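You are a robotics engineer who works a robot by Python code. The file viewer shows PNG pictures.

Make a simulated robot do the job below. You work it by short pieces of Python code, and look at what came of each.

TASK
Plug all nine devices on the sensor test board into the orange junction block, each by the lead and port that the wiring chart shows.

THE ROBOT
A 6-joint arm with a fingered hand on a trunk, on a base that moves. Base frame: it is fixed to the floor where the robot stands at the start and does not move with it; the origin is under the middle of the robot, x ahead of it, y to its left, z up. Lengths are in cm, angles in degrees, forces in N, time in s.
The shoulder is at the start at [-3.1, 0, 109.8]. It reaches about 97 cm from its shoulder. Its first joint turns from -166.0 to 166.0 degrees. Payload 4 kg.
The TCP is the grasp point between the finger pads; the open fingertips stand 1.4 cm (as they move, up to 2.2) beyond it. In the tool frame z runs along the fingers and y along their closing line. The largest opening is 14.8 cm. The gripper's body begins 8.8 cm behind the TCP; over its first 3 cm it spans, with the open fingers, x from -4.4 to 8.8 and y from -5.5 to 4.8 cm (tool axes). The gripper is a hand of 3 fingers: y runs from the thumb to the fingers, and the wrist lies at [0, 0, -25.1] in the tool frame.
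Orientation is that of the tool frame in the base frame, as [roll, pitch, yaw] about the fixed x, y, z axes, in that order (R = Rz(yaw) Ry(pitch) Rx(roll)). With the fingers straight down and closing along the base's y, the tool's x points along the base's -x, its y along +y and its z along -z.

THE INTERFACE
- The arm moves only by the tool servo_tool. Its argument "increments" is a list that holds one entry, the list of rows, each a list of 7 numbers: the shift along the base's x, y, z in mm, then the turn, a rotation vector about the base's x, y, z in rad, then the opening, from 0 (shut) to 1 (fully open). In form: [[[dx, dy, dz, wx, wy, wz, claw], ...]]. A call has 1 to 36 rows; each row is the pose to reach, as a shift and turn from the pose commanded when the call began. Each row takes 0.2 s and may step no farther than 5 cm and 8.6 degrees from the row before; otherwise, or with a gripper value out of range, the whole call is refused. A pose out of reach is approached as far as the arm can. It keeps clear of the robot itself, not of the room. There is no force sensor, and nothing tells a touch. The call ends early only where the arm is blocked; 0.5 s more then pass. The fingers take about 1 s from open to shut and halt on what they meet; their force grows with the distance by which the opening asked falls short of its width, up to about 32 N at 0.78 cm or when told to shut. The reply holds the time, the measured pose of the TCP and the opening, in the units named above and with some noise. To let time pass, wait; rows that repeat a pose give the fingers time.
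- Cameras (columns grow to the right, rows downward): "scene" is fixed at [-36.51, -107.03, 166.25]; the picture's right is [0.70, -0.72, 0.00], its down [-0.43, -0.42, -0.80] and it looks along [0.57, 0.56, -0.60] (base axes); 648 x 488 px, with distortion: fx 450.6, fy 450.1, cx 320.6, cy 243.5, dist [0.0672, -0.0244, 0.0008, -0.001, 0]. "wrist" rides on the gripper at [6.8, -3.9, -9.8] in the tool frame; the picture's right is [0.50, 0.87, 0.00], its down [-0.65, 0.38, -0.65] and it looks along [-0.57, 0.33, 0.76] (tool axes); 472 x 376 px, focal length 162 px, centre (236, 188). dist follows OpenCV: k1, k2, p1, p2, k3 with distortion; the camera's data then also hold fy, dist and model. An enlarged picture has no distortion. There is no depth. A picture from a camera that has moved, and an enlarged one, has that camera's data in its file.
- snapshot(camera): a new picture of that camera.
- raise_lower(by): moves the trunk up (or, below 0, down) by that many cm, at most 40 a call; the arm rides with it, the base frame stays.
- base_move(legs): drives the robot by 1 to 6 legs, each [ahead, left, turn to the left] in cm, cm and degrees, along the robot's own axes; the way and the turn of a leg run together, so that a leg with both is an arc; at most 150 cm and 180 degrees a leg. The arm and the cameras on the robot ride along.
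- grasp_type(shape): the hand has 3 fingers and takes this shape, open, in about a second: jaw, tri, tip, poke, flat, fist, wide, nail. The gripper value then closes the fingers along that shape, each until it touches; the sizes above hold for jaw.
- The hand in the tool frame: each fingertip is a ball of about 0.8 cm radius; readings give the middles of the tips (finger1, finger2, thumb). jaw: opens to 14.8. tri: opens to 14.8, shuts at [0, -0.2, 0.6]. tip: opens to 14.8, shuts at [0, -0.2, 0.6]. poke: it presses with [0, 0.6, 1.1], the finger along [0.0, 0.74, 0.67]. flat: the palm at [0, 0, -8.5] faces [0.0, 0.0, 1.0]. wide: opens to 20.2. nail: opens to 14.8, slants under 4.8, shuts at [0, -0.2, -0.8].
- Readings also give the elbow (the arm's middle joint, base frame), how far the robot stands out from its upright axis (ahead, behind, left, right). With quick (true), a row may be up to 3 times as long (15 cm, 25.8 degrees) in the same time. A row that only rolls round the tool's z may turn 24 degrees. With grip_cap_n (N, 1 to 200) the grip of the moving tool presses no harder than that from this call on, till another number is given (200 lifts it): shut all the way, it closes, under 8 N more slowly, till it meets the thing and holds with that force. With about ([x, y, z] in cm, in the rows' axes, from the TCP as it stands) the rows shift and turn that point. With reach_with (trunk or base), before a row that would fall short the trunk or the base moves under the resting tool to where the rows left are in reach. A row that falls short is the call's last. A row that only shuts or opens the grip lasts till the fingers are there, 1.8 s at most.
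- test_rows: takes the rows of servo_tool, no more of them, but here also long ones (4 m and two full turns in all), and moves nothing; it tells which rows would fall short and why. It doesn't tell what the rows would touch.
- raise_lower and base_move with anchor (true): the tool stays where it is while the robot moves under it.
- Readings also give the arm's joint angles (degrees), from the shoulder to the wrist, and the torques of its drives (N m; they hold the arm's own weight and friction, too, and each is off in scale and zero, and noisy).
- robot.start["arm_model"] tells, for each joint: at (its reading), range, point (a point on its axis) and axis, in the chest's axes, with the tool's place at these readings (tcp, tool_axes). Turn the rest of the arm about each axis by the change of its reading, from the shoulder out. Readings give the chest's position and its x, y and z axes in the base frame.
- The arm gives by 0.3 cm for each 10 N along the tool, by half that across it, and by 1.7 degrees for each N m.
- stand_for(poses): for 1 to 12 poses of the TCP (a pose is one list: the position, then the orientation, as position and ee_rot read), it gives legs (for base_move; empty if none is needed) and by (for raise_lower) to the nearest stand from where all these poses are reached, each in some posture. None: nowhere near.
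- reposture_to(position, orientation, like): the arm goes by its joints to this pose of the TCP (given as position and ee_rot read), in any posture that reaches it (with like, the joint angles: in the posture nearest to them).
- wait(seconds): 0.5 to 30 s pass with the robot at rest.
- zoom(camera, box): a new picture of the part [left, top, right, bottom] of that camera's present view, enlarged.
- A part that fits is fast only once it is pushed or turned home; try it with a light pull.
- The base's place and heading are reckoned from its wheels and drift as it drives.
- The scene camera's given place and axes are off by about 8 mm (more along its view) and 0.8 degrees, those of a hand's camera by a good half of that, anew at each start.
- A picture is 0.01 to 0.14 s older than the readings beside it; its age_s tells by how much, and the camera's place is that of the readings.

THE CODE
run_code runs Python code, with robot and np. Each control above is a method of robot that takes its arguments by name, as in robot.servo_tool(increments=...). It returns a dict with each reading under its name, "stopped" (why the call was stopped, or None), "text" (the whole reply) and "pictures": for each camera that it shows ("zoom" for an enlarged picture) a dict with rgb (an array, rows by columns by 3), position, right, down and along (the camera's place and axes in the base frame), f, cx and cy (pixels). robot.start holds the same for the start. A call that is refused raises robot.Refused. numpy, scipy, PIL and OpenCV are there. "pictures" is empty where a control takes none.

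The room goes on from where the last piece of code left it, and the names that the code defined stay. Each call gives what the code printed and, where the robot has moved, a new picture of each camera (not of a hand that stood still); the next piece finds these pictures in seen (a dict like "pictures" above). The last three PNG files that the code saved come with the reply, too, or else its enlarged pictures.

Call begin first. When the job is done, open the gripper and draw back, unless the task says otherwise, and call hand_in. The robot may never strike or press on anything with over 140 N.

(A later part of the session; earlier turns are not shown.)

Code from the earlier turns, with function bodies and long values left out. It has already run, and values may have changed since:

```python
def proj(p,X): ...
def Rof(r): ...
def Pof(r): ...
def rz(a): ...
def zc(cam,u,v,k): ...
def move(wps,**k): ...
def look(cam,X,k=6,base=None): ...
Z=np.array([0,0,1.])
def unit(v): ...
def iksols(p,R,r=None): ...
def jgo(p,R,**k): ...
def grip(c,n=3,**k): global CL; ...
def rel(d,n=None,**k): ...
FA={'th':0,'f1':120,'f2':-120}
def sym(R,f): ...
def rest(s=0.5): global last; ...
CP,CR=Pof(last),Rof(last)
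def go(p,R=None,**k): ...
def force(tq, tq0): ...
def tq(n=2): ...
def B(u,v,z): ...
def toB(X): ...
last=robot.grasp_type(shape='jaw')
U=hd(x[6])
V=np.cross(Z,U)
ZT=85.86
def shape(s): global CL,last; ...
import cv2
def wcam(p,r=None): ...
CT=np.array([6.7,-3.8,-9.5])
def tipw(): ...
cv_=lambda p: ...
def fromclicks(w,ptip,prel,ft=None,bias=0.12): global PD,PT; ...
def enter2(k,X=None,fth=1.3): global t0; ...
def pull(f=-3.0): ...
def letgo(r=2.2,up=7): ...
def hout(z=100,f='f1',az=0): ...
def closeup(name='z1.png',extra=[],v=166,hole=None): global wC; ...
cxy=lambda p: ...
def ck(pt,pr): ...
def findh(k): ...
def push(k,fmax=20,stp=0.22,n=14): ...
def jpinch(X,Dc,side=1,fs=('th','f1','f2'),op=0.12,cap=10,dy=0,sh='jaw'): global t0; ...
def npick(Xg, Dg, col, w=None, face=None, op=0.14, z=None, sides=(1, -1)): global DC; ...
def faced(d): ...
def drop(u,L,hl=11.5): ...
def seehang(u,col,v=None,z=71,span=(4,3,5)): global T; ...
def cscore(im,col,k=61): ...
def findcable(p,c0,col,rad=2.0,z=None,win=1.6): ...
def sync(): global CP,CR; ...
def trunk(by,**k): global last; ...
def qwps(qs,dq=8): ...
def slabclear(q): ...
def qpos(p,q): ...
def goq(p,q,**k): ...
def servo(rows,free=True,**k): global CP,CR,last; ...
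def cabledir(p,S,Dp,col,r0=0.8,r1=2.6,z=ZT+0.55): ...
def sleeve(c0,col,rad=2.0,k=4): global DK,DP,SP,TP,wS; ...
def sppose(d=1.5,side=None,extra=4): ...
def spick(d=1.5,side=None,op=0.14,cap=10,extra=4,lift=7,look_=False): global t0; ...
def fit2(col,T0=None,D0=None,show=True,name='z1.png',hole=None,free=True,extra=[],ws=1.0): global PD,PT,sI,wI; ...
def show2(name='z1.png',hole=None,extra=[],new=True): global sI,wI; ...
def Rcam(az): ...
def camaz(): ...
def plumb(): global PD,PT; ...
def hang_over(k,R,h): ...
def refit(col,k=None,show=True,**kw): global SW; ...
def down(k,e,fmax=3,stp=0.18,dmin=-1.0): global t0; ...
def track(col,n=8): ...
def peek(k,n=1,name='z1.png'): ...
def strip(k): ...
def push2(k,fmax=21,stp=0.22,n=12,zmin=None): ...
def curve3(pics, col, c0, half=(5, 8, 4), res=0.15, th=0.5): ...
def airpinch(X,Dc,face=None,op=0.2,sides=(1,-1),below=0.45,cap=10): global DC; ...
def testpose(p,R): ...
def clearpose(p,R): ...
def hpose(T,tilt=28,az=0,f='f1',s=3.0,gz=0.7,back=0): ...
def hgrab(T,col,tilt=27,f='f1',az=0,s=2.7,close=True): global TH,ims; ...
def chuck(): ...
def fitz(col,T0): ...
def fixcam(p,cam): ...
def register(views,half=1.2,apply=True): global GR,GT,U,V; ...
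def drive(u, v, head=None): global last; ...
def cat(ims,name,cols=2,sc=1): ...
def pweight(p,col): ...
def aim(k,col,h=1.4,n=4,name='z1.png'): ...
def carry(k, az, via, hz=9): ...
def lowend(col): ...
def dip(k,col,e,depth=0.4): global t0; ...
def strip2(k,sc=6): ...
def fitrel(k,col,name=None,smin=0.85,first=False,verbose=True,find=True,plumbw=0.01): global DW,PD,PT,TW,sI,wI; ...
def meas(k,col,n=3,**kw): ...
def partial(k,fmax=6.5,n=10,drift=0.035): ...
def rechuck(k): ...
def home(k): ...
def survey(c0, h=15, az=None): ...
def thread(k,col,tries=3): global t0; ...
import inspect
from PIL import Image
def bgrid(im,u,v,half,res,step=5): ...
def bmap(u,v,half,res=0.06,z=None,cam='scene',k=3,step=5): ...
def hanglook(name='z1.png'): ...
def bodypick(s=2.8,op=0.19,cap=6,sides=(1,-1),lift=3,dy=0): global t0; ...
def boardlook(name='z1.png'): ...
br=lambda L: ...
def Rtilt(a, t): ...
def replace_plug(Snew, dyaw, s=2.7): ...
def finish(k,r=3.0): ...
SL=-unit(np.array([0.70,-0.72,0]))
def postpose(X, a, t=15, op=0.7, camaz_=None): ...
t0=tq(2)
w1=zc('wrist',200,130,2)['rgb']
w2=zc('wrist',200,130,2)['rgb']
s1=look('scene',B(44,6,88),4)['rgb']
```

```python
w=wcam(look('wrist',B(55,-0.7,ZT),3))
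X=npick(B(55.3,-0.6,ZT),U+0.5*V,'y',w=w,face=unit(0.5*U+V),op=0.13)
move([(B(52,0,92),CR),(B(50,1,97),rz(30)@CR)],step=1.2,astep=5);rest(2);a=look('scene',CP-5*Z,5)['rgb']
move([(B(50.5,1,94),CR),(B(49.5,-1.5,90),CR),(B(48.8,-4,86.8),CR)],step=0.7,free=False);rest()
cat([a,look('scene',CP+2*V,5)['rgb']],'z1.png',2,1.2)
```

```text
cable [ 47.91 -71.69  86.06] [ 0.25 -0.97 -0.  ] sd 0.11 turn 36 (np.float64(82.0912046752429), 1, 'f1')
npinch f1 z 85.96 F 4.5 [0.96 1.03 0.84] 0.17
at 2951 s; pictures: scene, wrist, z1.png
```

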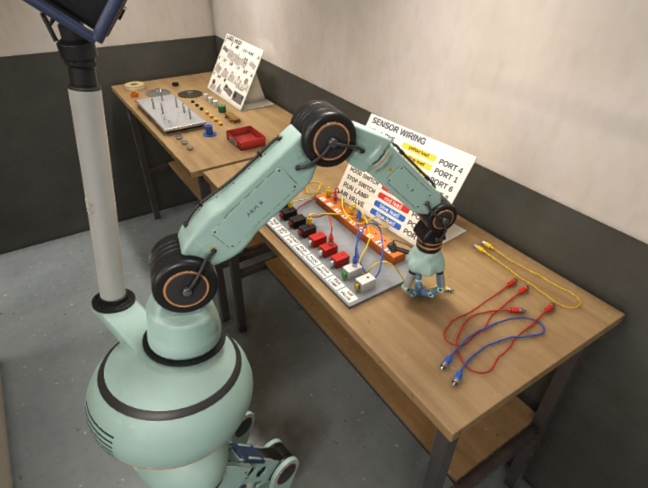

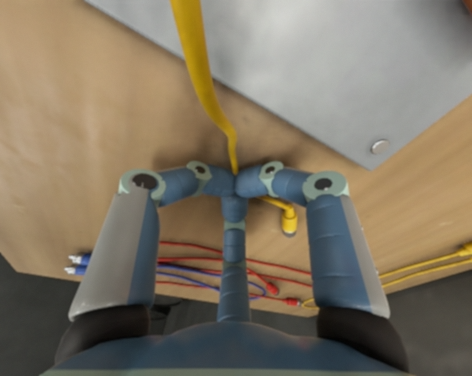

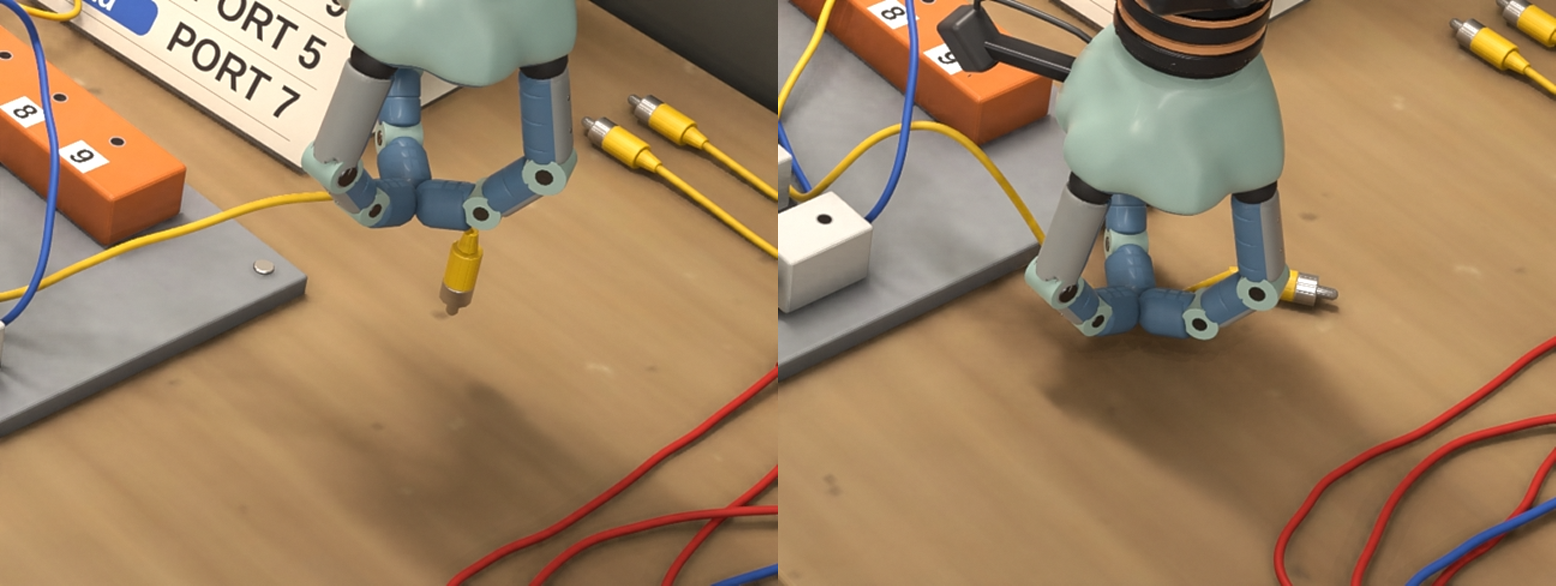

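```python
go(B(51,-4.5,86.6),step=0.7,free=False);grip(0.16,n=3);rel([0,0,3],n=3,free=False);rel([0,0,7],n=3);grip(0.5,n=3)
survey(B(52,0,0),14);m=bmap(50,0,12,0.04,cam='wrist',k=2);cat([m,look('scene',B(36,-5,90),3.5)['rgb']],'z1.png',2,1.3)
```

```text
at 2961 s; pictures: scene, wrist, z1.png
```

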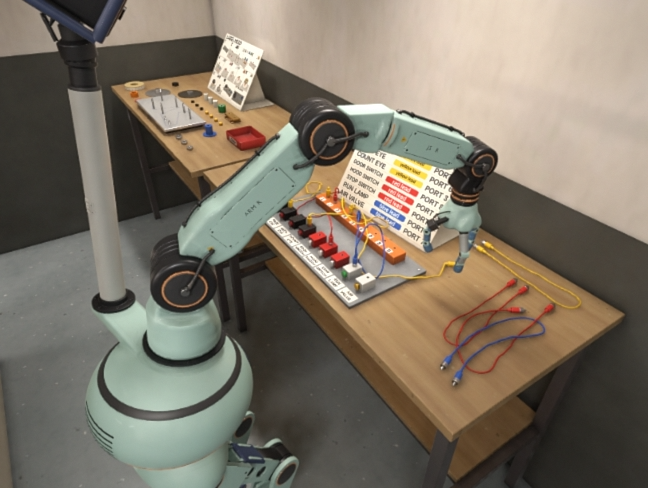

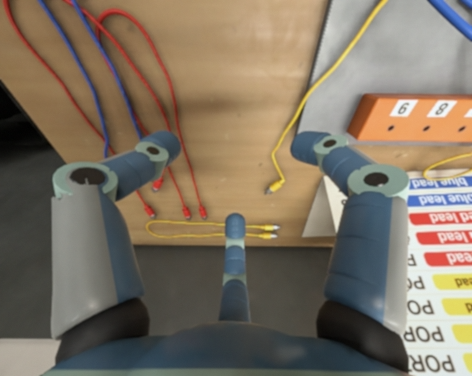

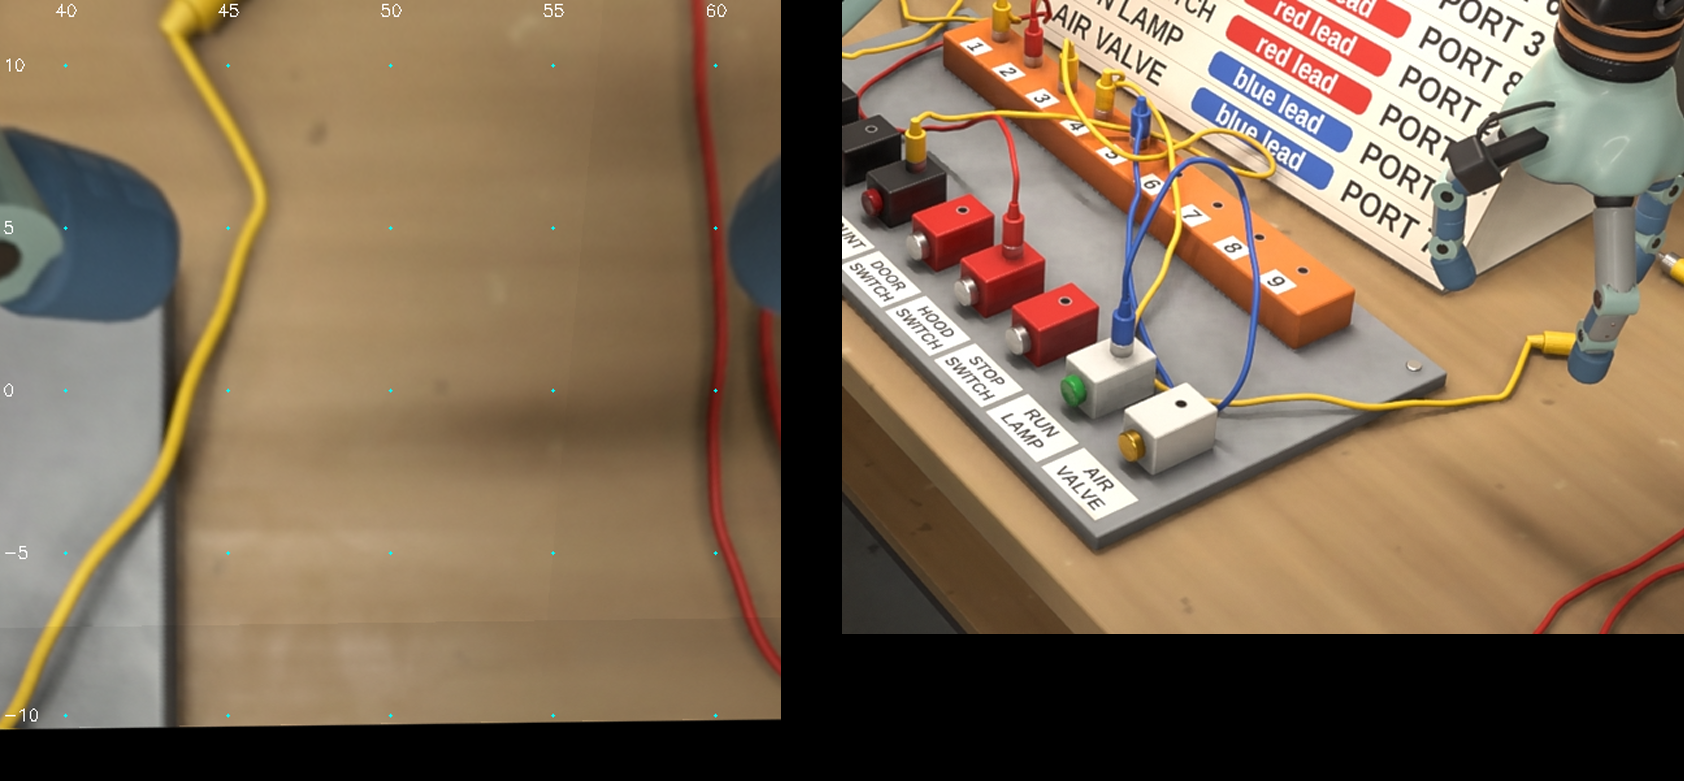

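```python
survey(B(46,7,0),14);im=sleeve(B(45,12.8,0),'y',2.5);print(toB(SP),toB(TP))
P,R,ff=sppose(1.55,-1,extra=-8);print(iksols(P,R),toB(P))
for a_ in (0,120,240):
    f=R@rz(a_)@np.array([0,-1,0]);x=P+1.8*f+0.7*Z;cv2.circle(im,tuple(np.round(proj(wS,x)).astype(int).tolist()),int(0.85*wS['f']/((x-wS['position'])@wS['along'])),(0,255,255),1)
Image.fromarray(im).resize((944,752)).save('z1.png')
```

```text
plug tip [ 64.5  -66.23  86.56] dir -54 fit 0.98 cable dir -156 score 0.88 bend -78
[43.19 10.71 86.56] [46.24 14.28 86.56]
[ 19.8   56.46   0.    49.67   3.3   65.48 113.18] [43.86  9.32 86.11]
at 2962 s; pictures: scene, wrist, z1.png
```

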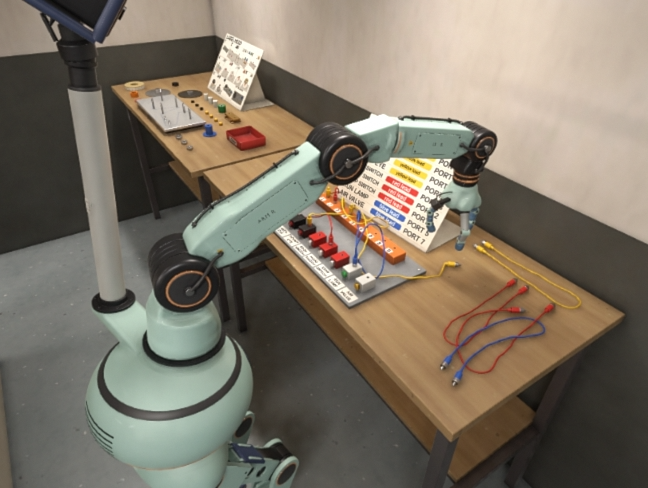

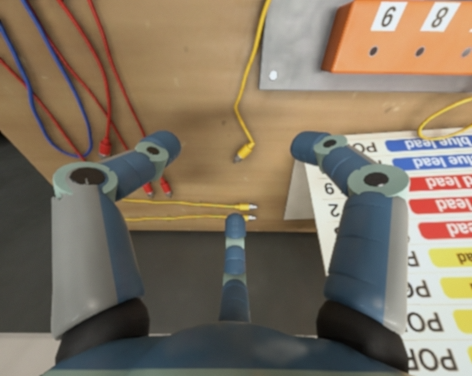

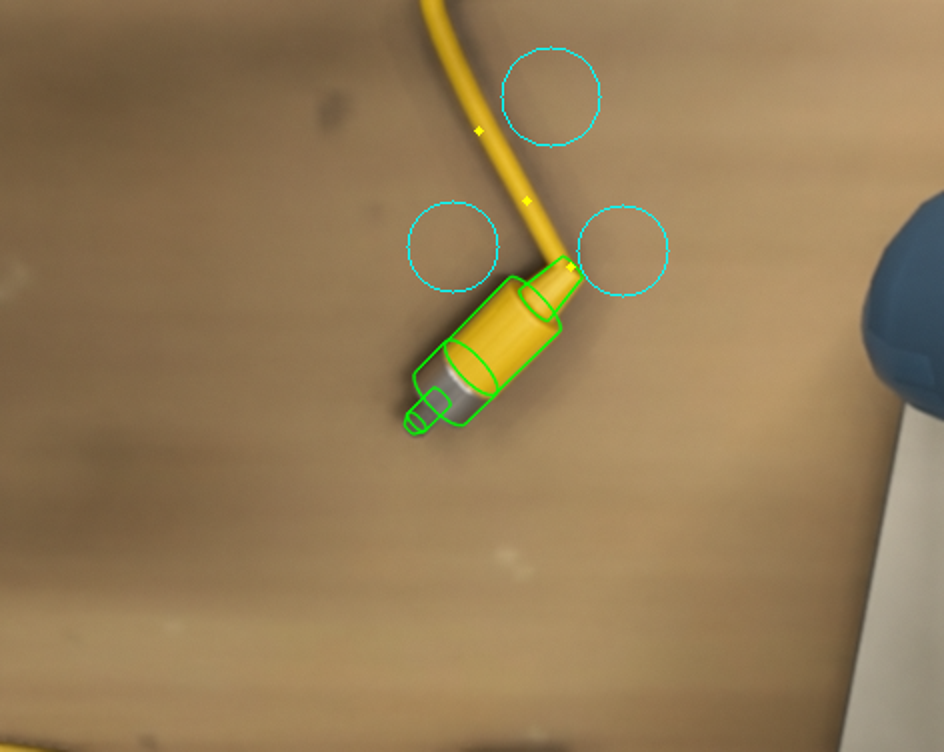

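```python
P,R,ff=sppose(1.6,-1,extra=0);jgo(np.r_[P[:2]+1.5*U[:2]-2*V[:2],100],R,claw=0.14)
spick(1.6,-1,extra=0,lift=7,op=0.15);hanglook()
```

```text
spick f1 z 85.87 F 3.0 [1.17 1.23 0.96] [0.93 0.94 0.69] 0.03 [20.2, 52.1, 0.0, 47.5, 3.5, 71.9, 105.2]
at 2985 s; pictures: scene, wrist, z1.png
```

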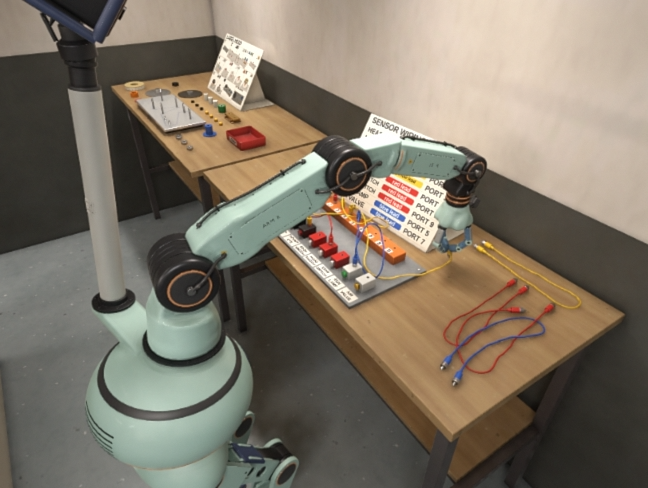

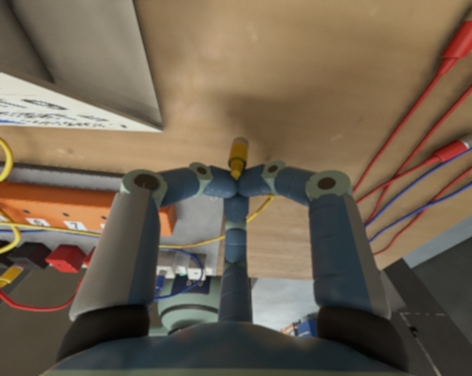

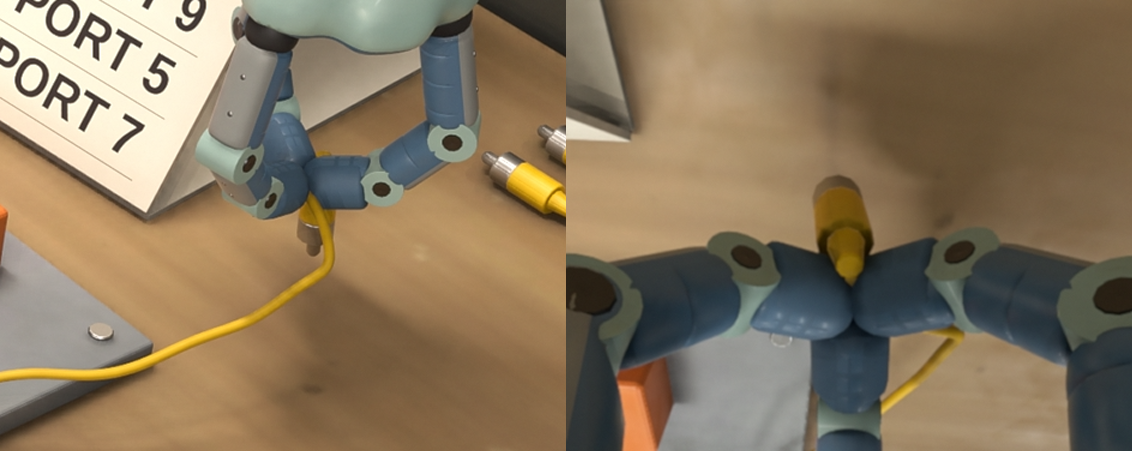

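```python
k='d1'
via=[B(44,3,102),B(36,-3,118),B(22,-6,126),B(8,-10,122),B(-3,-9,110),B(-12,-11,100)]
print([iksols(p,Rcam(107)) is not None for p in via])
carry(k,107,via,hz=4.5)
boardlook()
```

```text
[True, True, True, True, True, True]
over d1 turned 113 [-30.1, 36.5, 0.0, 73.4, -4.9, 62.6, 44.9] [1.03 0.94 0.69]
at 3006 s; pictures: scene, wrist, z1.png
```

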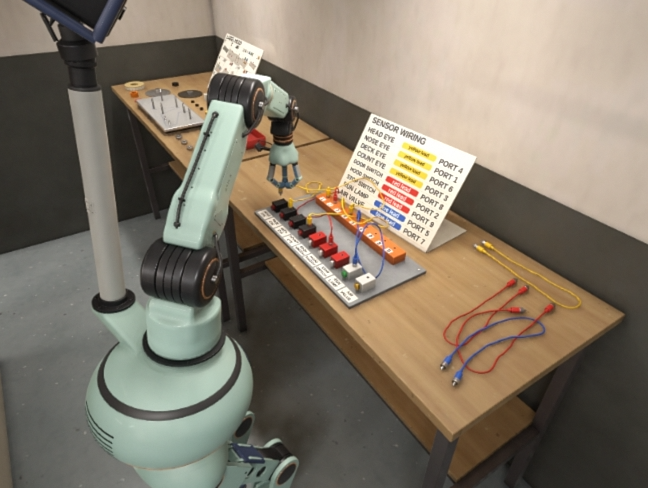

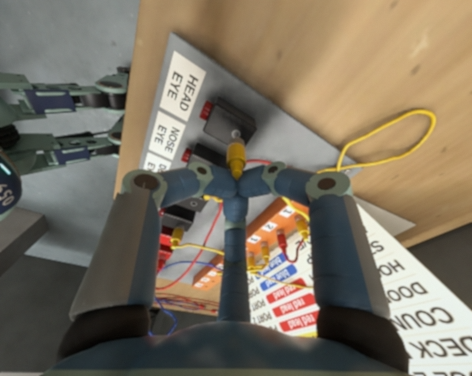

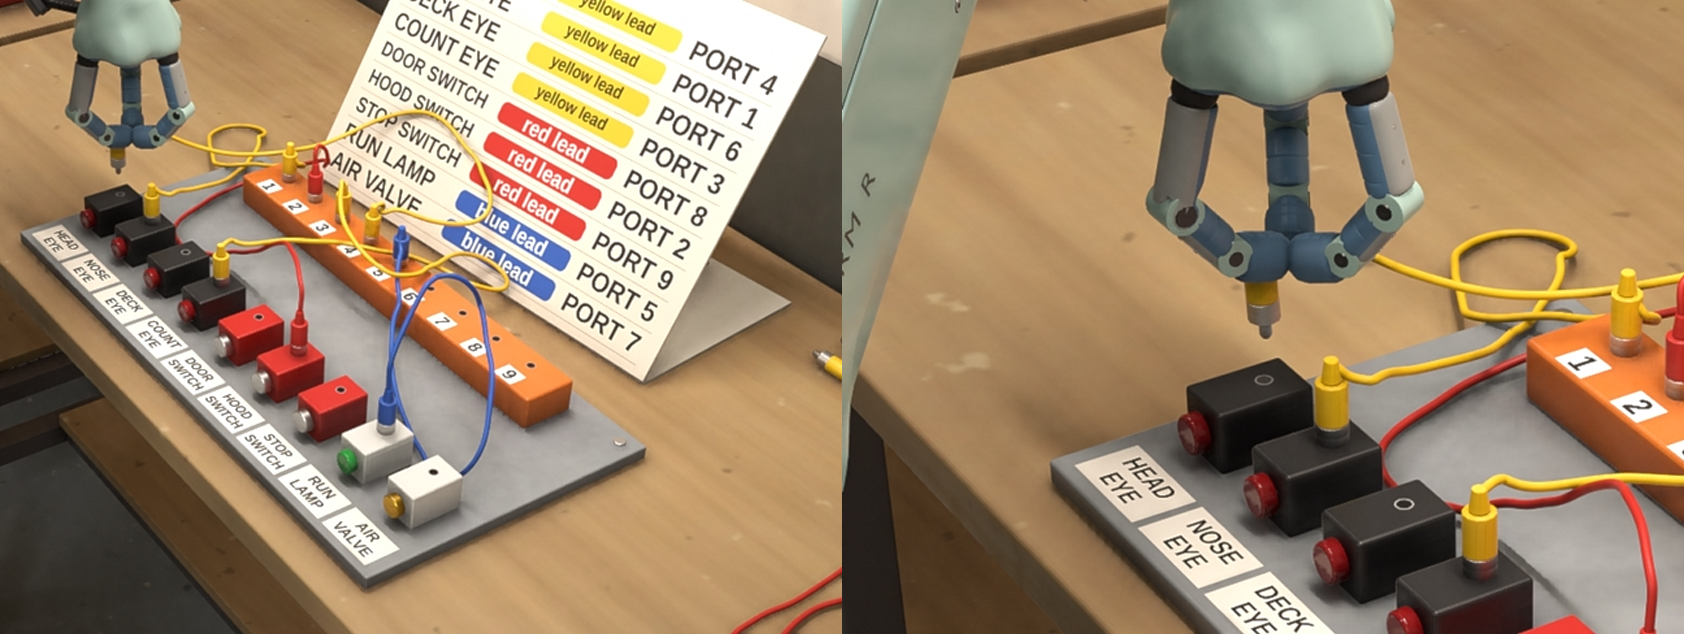

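```python
def meas(k,col,n=3,**kw):
    E=[];L=[]
    for j in range(n):
        if j: rest(0.5+0.06*j)
        E.append(fitrel(k,col,verbose=False,**kw));L.append(DW)
    e=np.mean(E,0)+0.08*U+0.08*V;print('  tip-hole U %.2f V %.2f z %.2f'%(e@U,e@V,e[2]),'sd %.2f'%np.std(E,0)[:2].max(),'lean',np.degrees(np.mean(L,0)@np.array([U,V]).T).round(1));return e
ok=thread(k,'y',3)
```

```text
tip-hole U -0.06 V 0.08 z 2.04 sd 0.01 lean [-1.4 -1. ]
  tip-hole U 0.03 V 0.04 z 1.49 sd 0.01 lean [-1.4 -1.2]
  tip-hole U 0.08 V -0.07 z 0.69 sd 0.00 lean [-1.2 -1.3]
  tip-hole U -0.88 V -0.24 z -0.05 sd 0.00 lean [-11.8  -4.2]
try 0 OUT [ 0.13 -0.18] F 1.4
  tip-hole U -0.05 V 0.04 z 1.48 sd 0.05 lean [-1.9 -1.8]
  tip-hole U -0.09 V -0.02 z 0.53 sd 0.01 lean [-1.7 -1.1]
  tip-hole U 0.07 V 0.08 z -0.09 sd 0.00 lean [-0.3 -0.8]
try 1 IN [-0.01  0.12] F 0.8
at 3067 s; pictures: scene, wrist, z1.png
```

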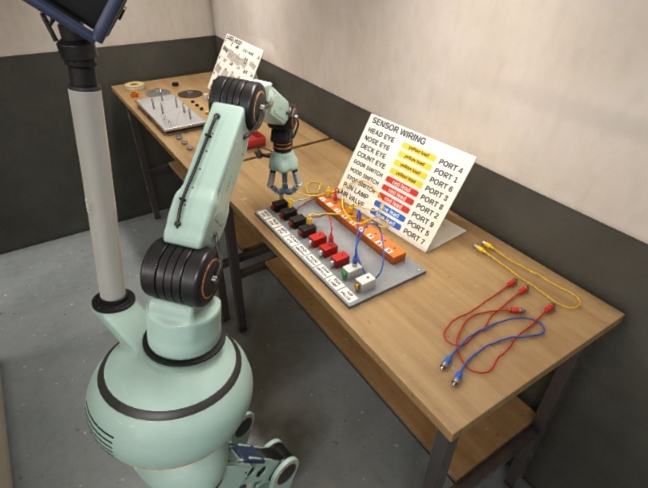

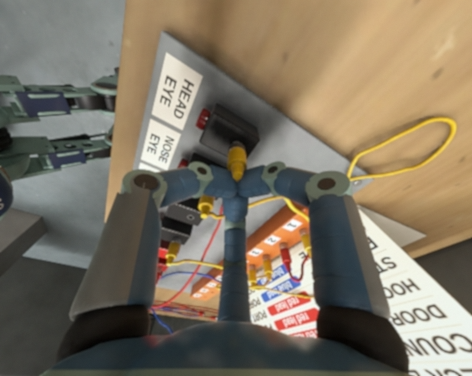

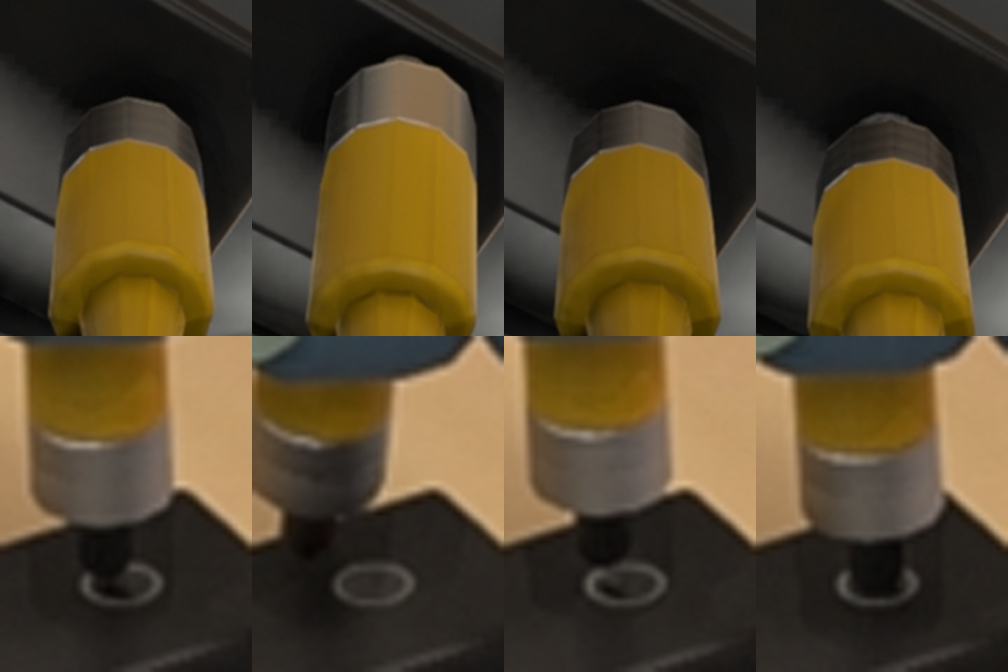

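```python
exec(inspect.getsource(meas).replace("0.08*U+0.08*V","0.035*U+0.035*V"))
ims,F=partial(k,fmax=7.5)
cat(br(ims)+[cv2.resize(zc('wrist',236,170,5)['rgb'][:,120:352],(224,350))],'z1.png',8)
```

```text
partial 3.53/1.7 3.40/2.5 3.23/3.3 3.10/5.3 3.06/6.8 2.99/9.8 [0.94 0.84 0.56]
at 3073 s; pictures: scene, wrist, z1.png
```

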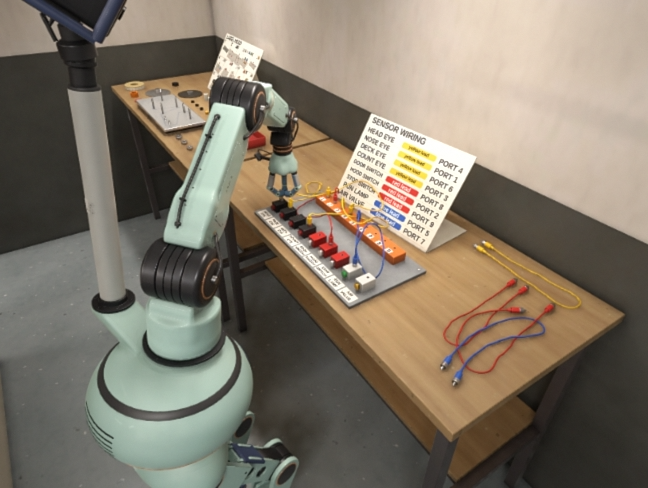

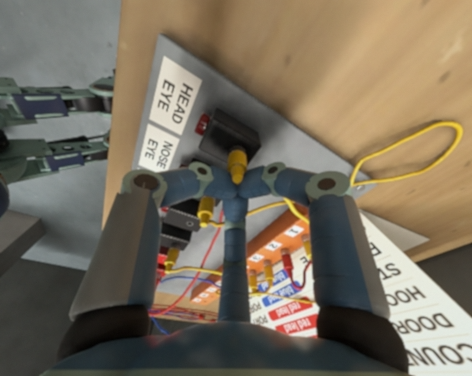

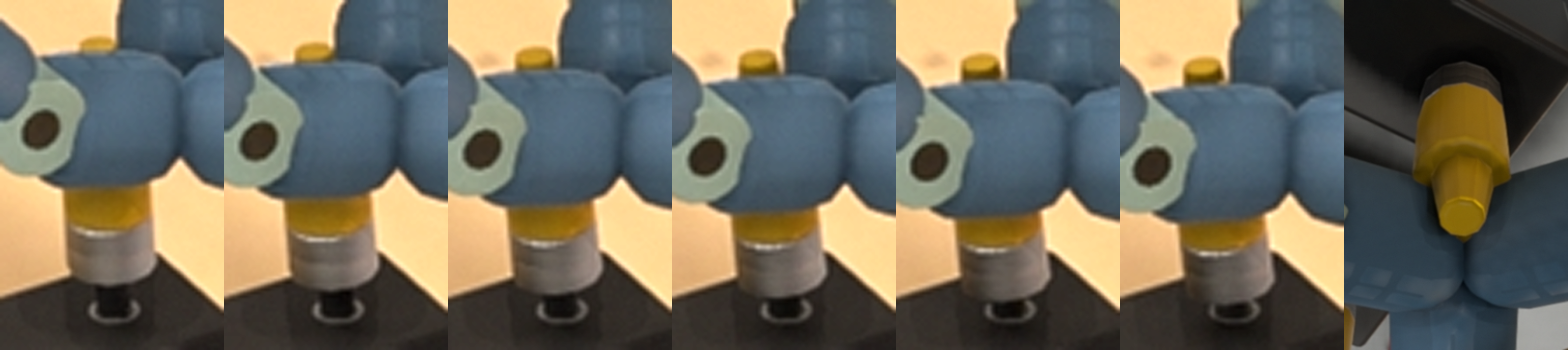

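```python
rel(-0.4*SL,n=3,free=False);i1=[strip(k)];print(force(tq(2),t0))
ims=rechuck(k);cat(br(i1)+[cv2.resize(ims[0],(224,350))]+br([ims[1]]),'z1.png',5,1.5)
```

```text
[ 0.55 -0.95  7.4 ]
at 3079 s; pictures: scene, wrist, z1.png
```

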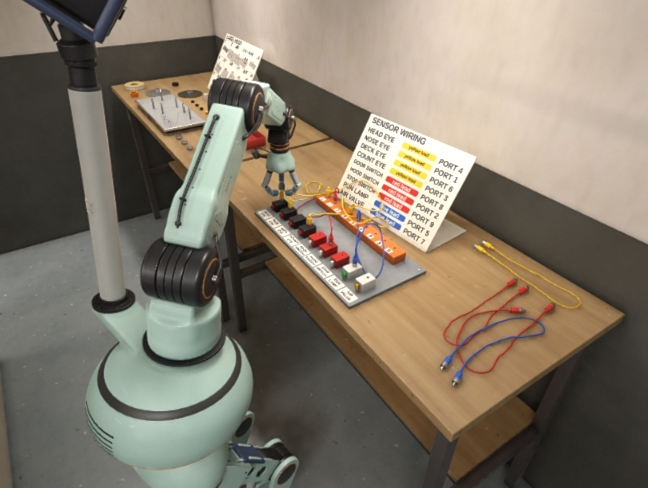

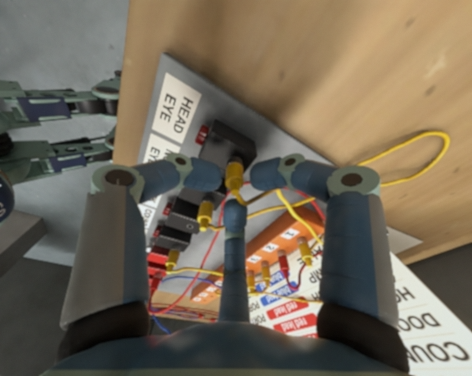

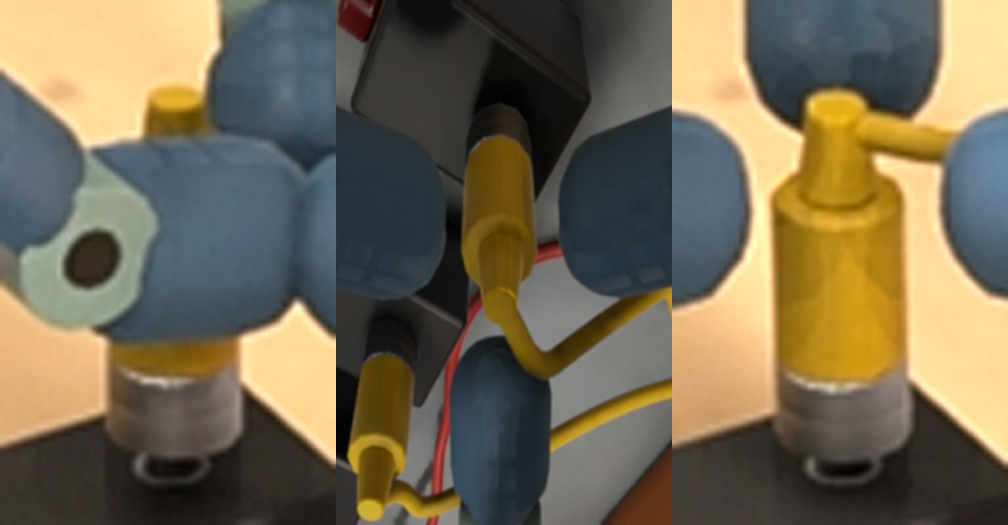

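```python
if finish(k,3.6):
    go(CP+6*Z+3*U,step=2);shape('jaw');jgo(B(14,-5,110),Rcam(167),claw=1.0);rest()
    cat([bmap(16,-4,22,0.05,z=90,cam='wrist',k=2),look('scene',B(16,-4,92),3.6)['rgb']],'z2.png',2,1.2)
```

```text
chuck [1.25 1.16 1.03]
push2 3.33/3.5 3.32/8.8 3.26/11.9 3.12/14.6 2.61/11.5 2.58/17.1 2.68/20.9 2.65/22.7 [-1.94 -0.47 22.7 ] [1.35 1.2  1.02]
pull 92.67/16.1 92.69/10.1 92.73/3.6 92.75/0.8 92.78/-2.3 92.91/-6.5 FAST
DONE d1 [-0.05  0.07  0.44]
at 3107 s; pictures: scene, wrist, z1.png, z2.png
```

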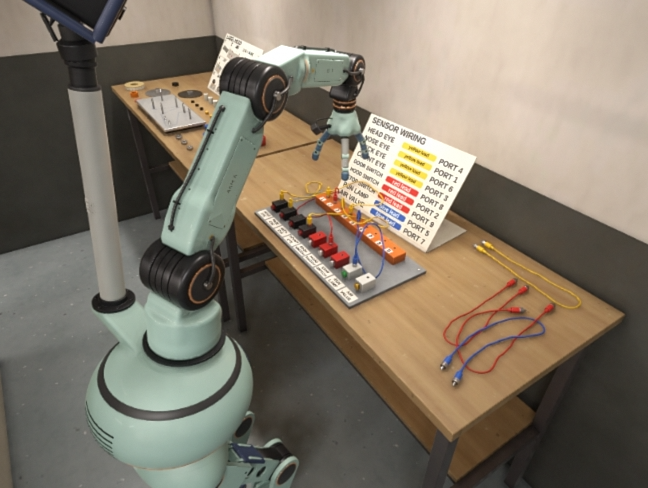

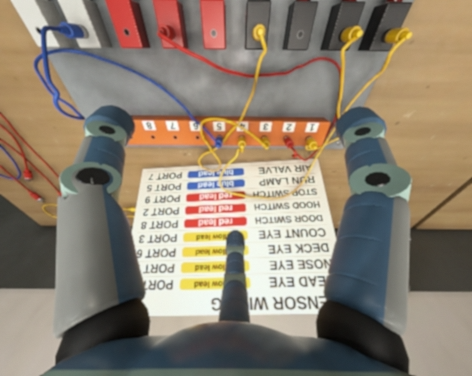

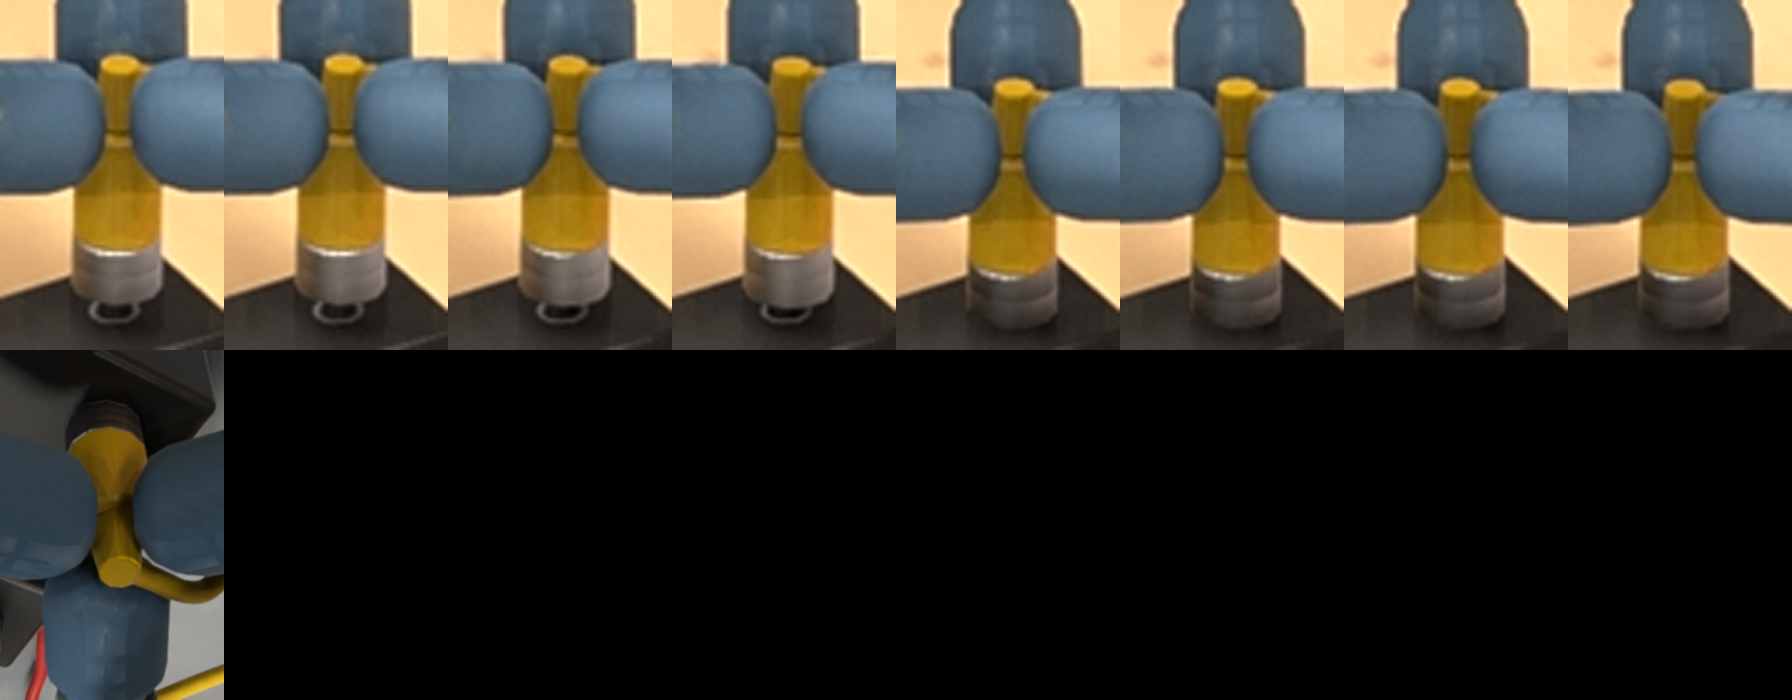

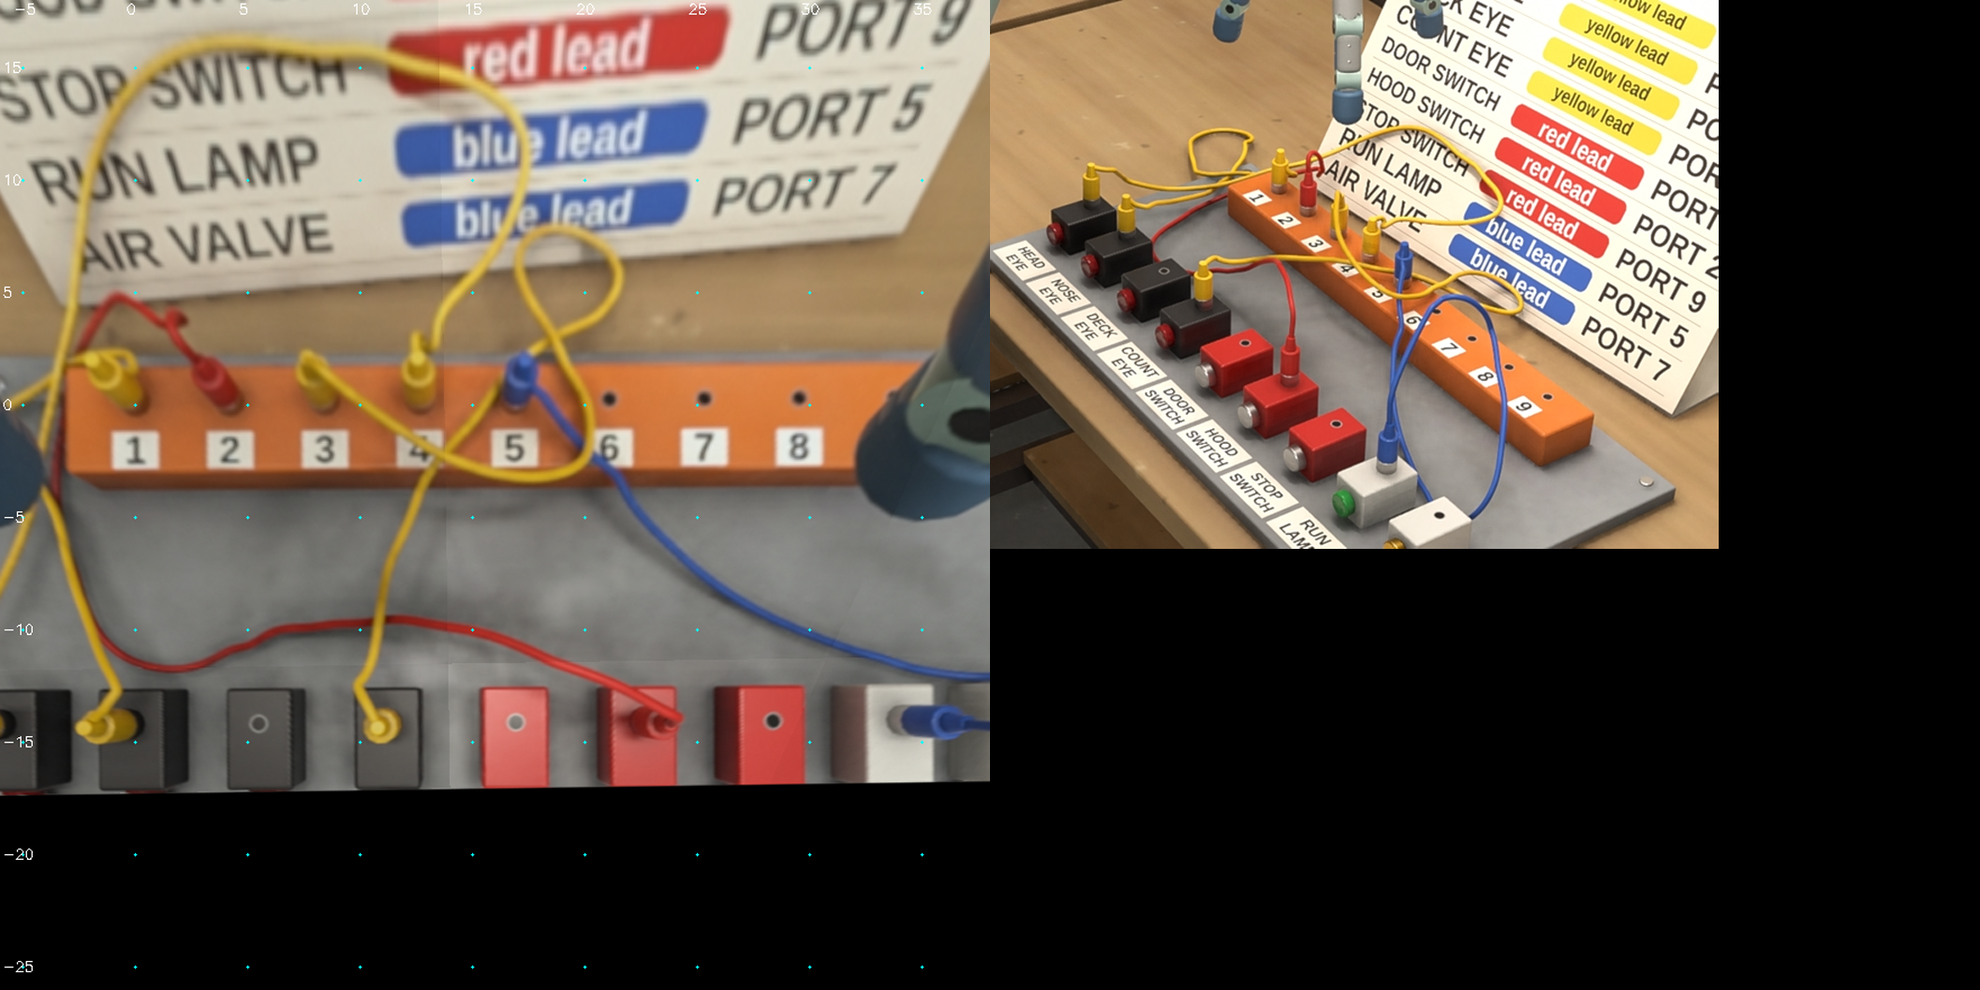

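```python
jgo(B(19,2,107),Rcam(167),claw=1.0);rest()
w=wcam(look('wrist',B(19,-1,92),3));s=look('scene',B(19,0,92),6)
C3=curve3([w,s],'y',B(19.5,-0.5,93),half=(3,3.5,2.5),res=0.1);c=np.array([toB(x) for x in C3]);print(c[np.argsort(c[:,1])].round(1).tolist())
cat([cv2.resize(w['rgb'],None,fx=1.6,fy=1.6),cv2.resize(s['rgb'],None,fx=1.3,fy=1.3)],'z1.png')
```

```text
[[18.5, -4.0, 94.7], [17.7, -4.0, 92.4], [18.2, -4.0, 93.6], [18.5, -3.8, 92.2], [19.0, -3.6, 93.9], [19.4, -3.3, 93.9], [19.3, -3.2, 91.8], [19.7, -2.3, 91.5], [19.8, -1.5, 91.3], [19.8, -1.1, 92.8], [19.8, -0.7, 91.0], [19.6, -0.3, 92.1], [19.5, 0.2, 90.7], [19.3, 0.5, 91.3], [19.0, 1.3, 90.8], [18.0, 2.1, 95.5], [17.8, 2.6, 95.2], [18.8, 2.7, 90.7], [19.5, 2.9, 91.4], [20.1, 3.0, 91.9]]
at 3108 s; pictures: scene, wrist, z1.png
```

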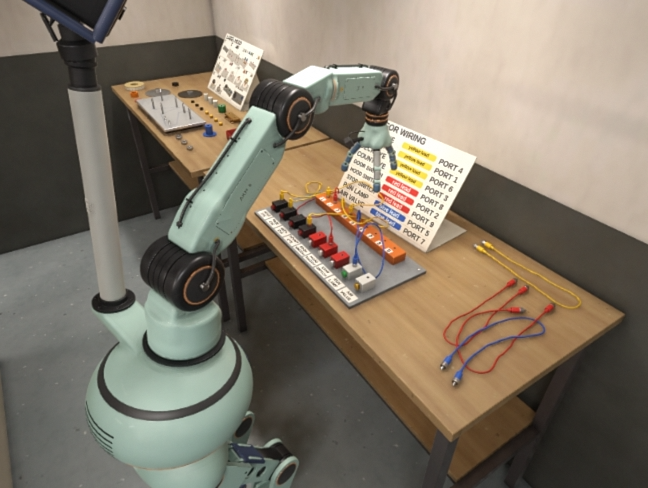

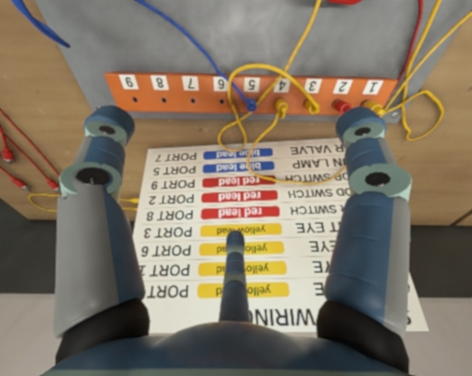

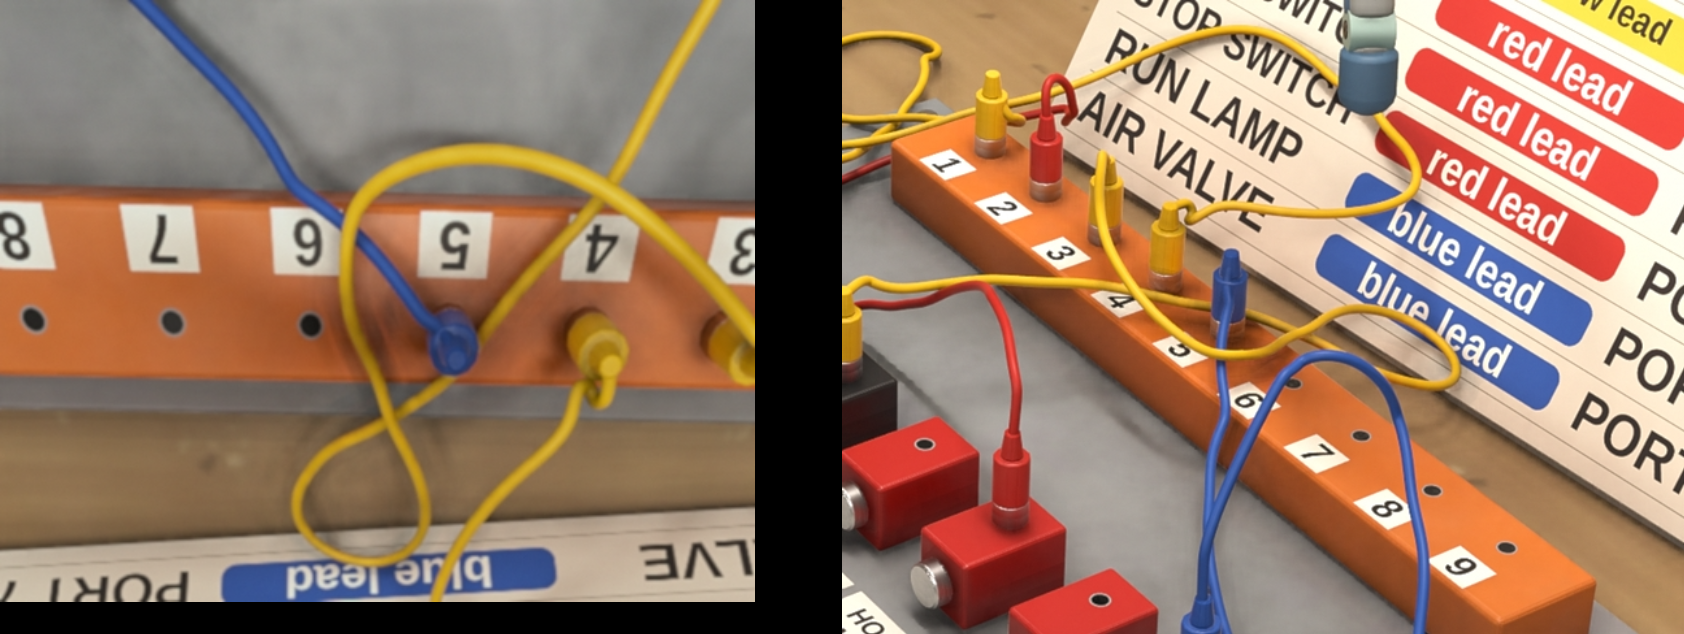

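```python
X=B(50,26.6,ZT+0.95)
for az in (167,47,287):
    for t in (40,50):
        P,R=postpose(X,-V,t,0.35,az);c=R@CT;print(az,t,np.round([c@U,c@V,c[2]],1),iksols(P,R),iksols(P-19*V,R),iksols(P+8*Z-3*V,R))
```

```text
167 40 [ 0.1 -0.2 12.2] None [28.01 37.83  0.   95.27 92.48 12.48 18.98] [25.15 56.48  0.   41.12 17.86 35.85 98.86]
167 50 [ 0.1 -2.3 12. ] [24.66 63.02  0.   45.89 40.55 16.92 76.37] [ 28.81  37.52   0.   102.94 140.22  22.92 -29.12] [25.63 49.92  0.   59.26 43.08 17.33 73.39]
47 40 [-6.7 -9.   4.8] None [  28.02   37.83    0.     95.27   92.55   12.48 -101.1 ] [ 25.15  56.49   0.    41.09  17.86  35.87 -21.14]
47 50 [-6.7 -9.7  3.2] [ 24.66  63.03   0.    45.86  40.47  16.94 -43.56] [  28.8    37.52    0.    102.97  140.34   22.93 -149.24] [ 25.62  49.95   0.    59.15  42.75  17.39 -46.28]
287 40 [ 6.6 -9.1  4.8] None [ 28.02  37.82   0.    95.32  92.94  12.49 138.51] [  25.15   56.49    0.     41.09   17.85   35.86 -141.13]
287 50 [ 6.6 -9.8  3.1] [  24.65   63.06    0.     45.77   40.25   16.99 -163.33] [ 28.8   37.51   0.   102.97 140.34  22.94  90.77] [  25.61   49.96    0.     59.12   42.66   17.4  -166.18]
at 3108 s; pictures: none, as the robot has not moved
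```

```python
def ppose(u,v,z,t,op=0.35):
    R0=Rtilt(-V,t)@np.diag([-1,-1,1]);tip=R0@np.array([0,-(0.8+7.4*op),0.6])
    R=max((sym(R0,ff) for ff in FA),key=lambda R:(R@CT)[2]);return B(u,v,z)-tip,R
go(B(30,-2,111));go(B(50,0,108),claw=0.35)
P,R=ppose(50,20,95,50);jgo(P,R,claw=0.35);P,R=ppose(50,26.4,90,50);go(P,R,step=1.2);rest()
ft=Pof(last)+np.array(last['fingertips'])@Rof(last).T;print([toB(x).round(1) for x in ft],last['joint angles'])
cat([bmap(52,25,13,0.04,cam='wrist',k=2),look('scene',B(52,24,88),5)['rgb']],'z1.png',2,1.3)
```

```text
[array([53. , 29.6, 93.8]), array([50.1, 26.5, 90. ]), array([47.1, 29.7, 93.8])] [24.8, 60.0, 0.0, 46.7, 36.2, 19.1, 80.8]
at 3121 s; pictures: scene, wrist, z1.png
```

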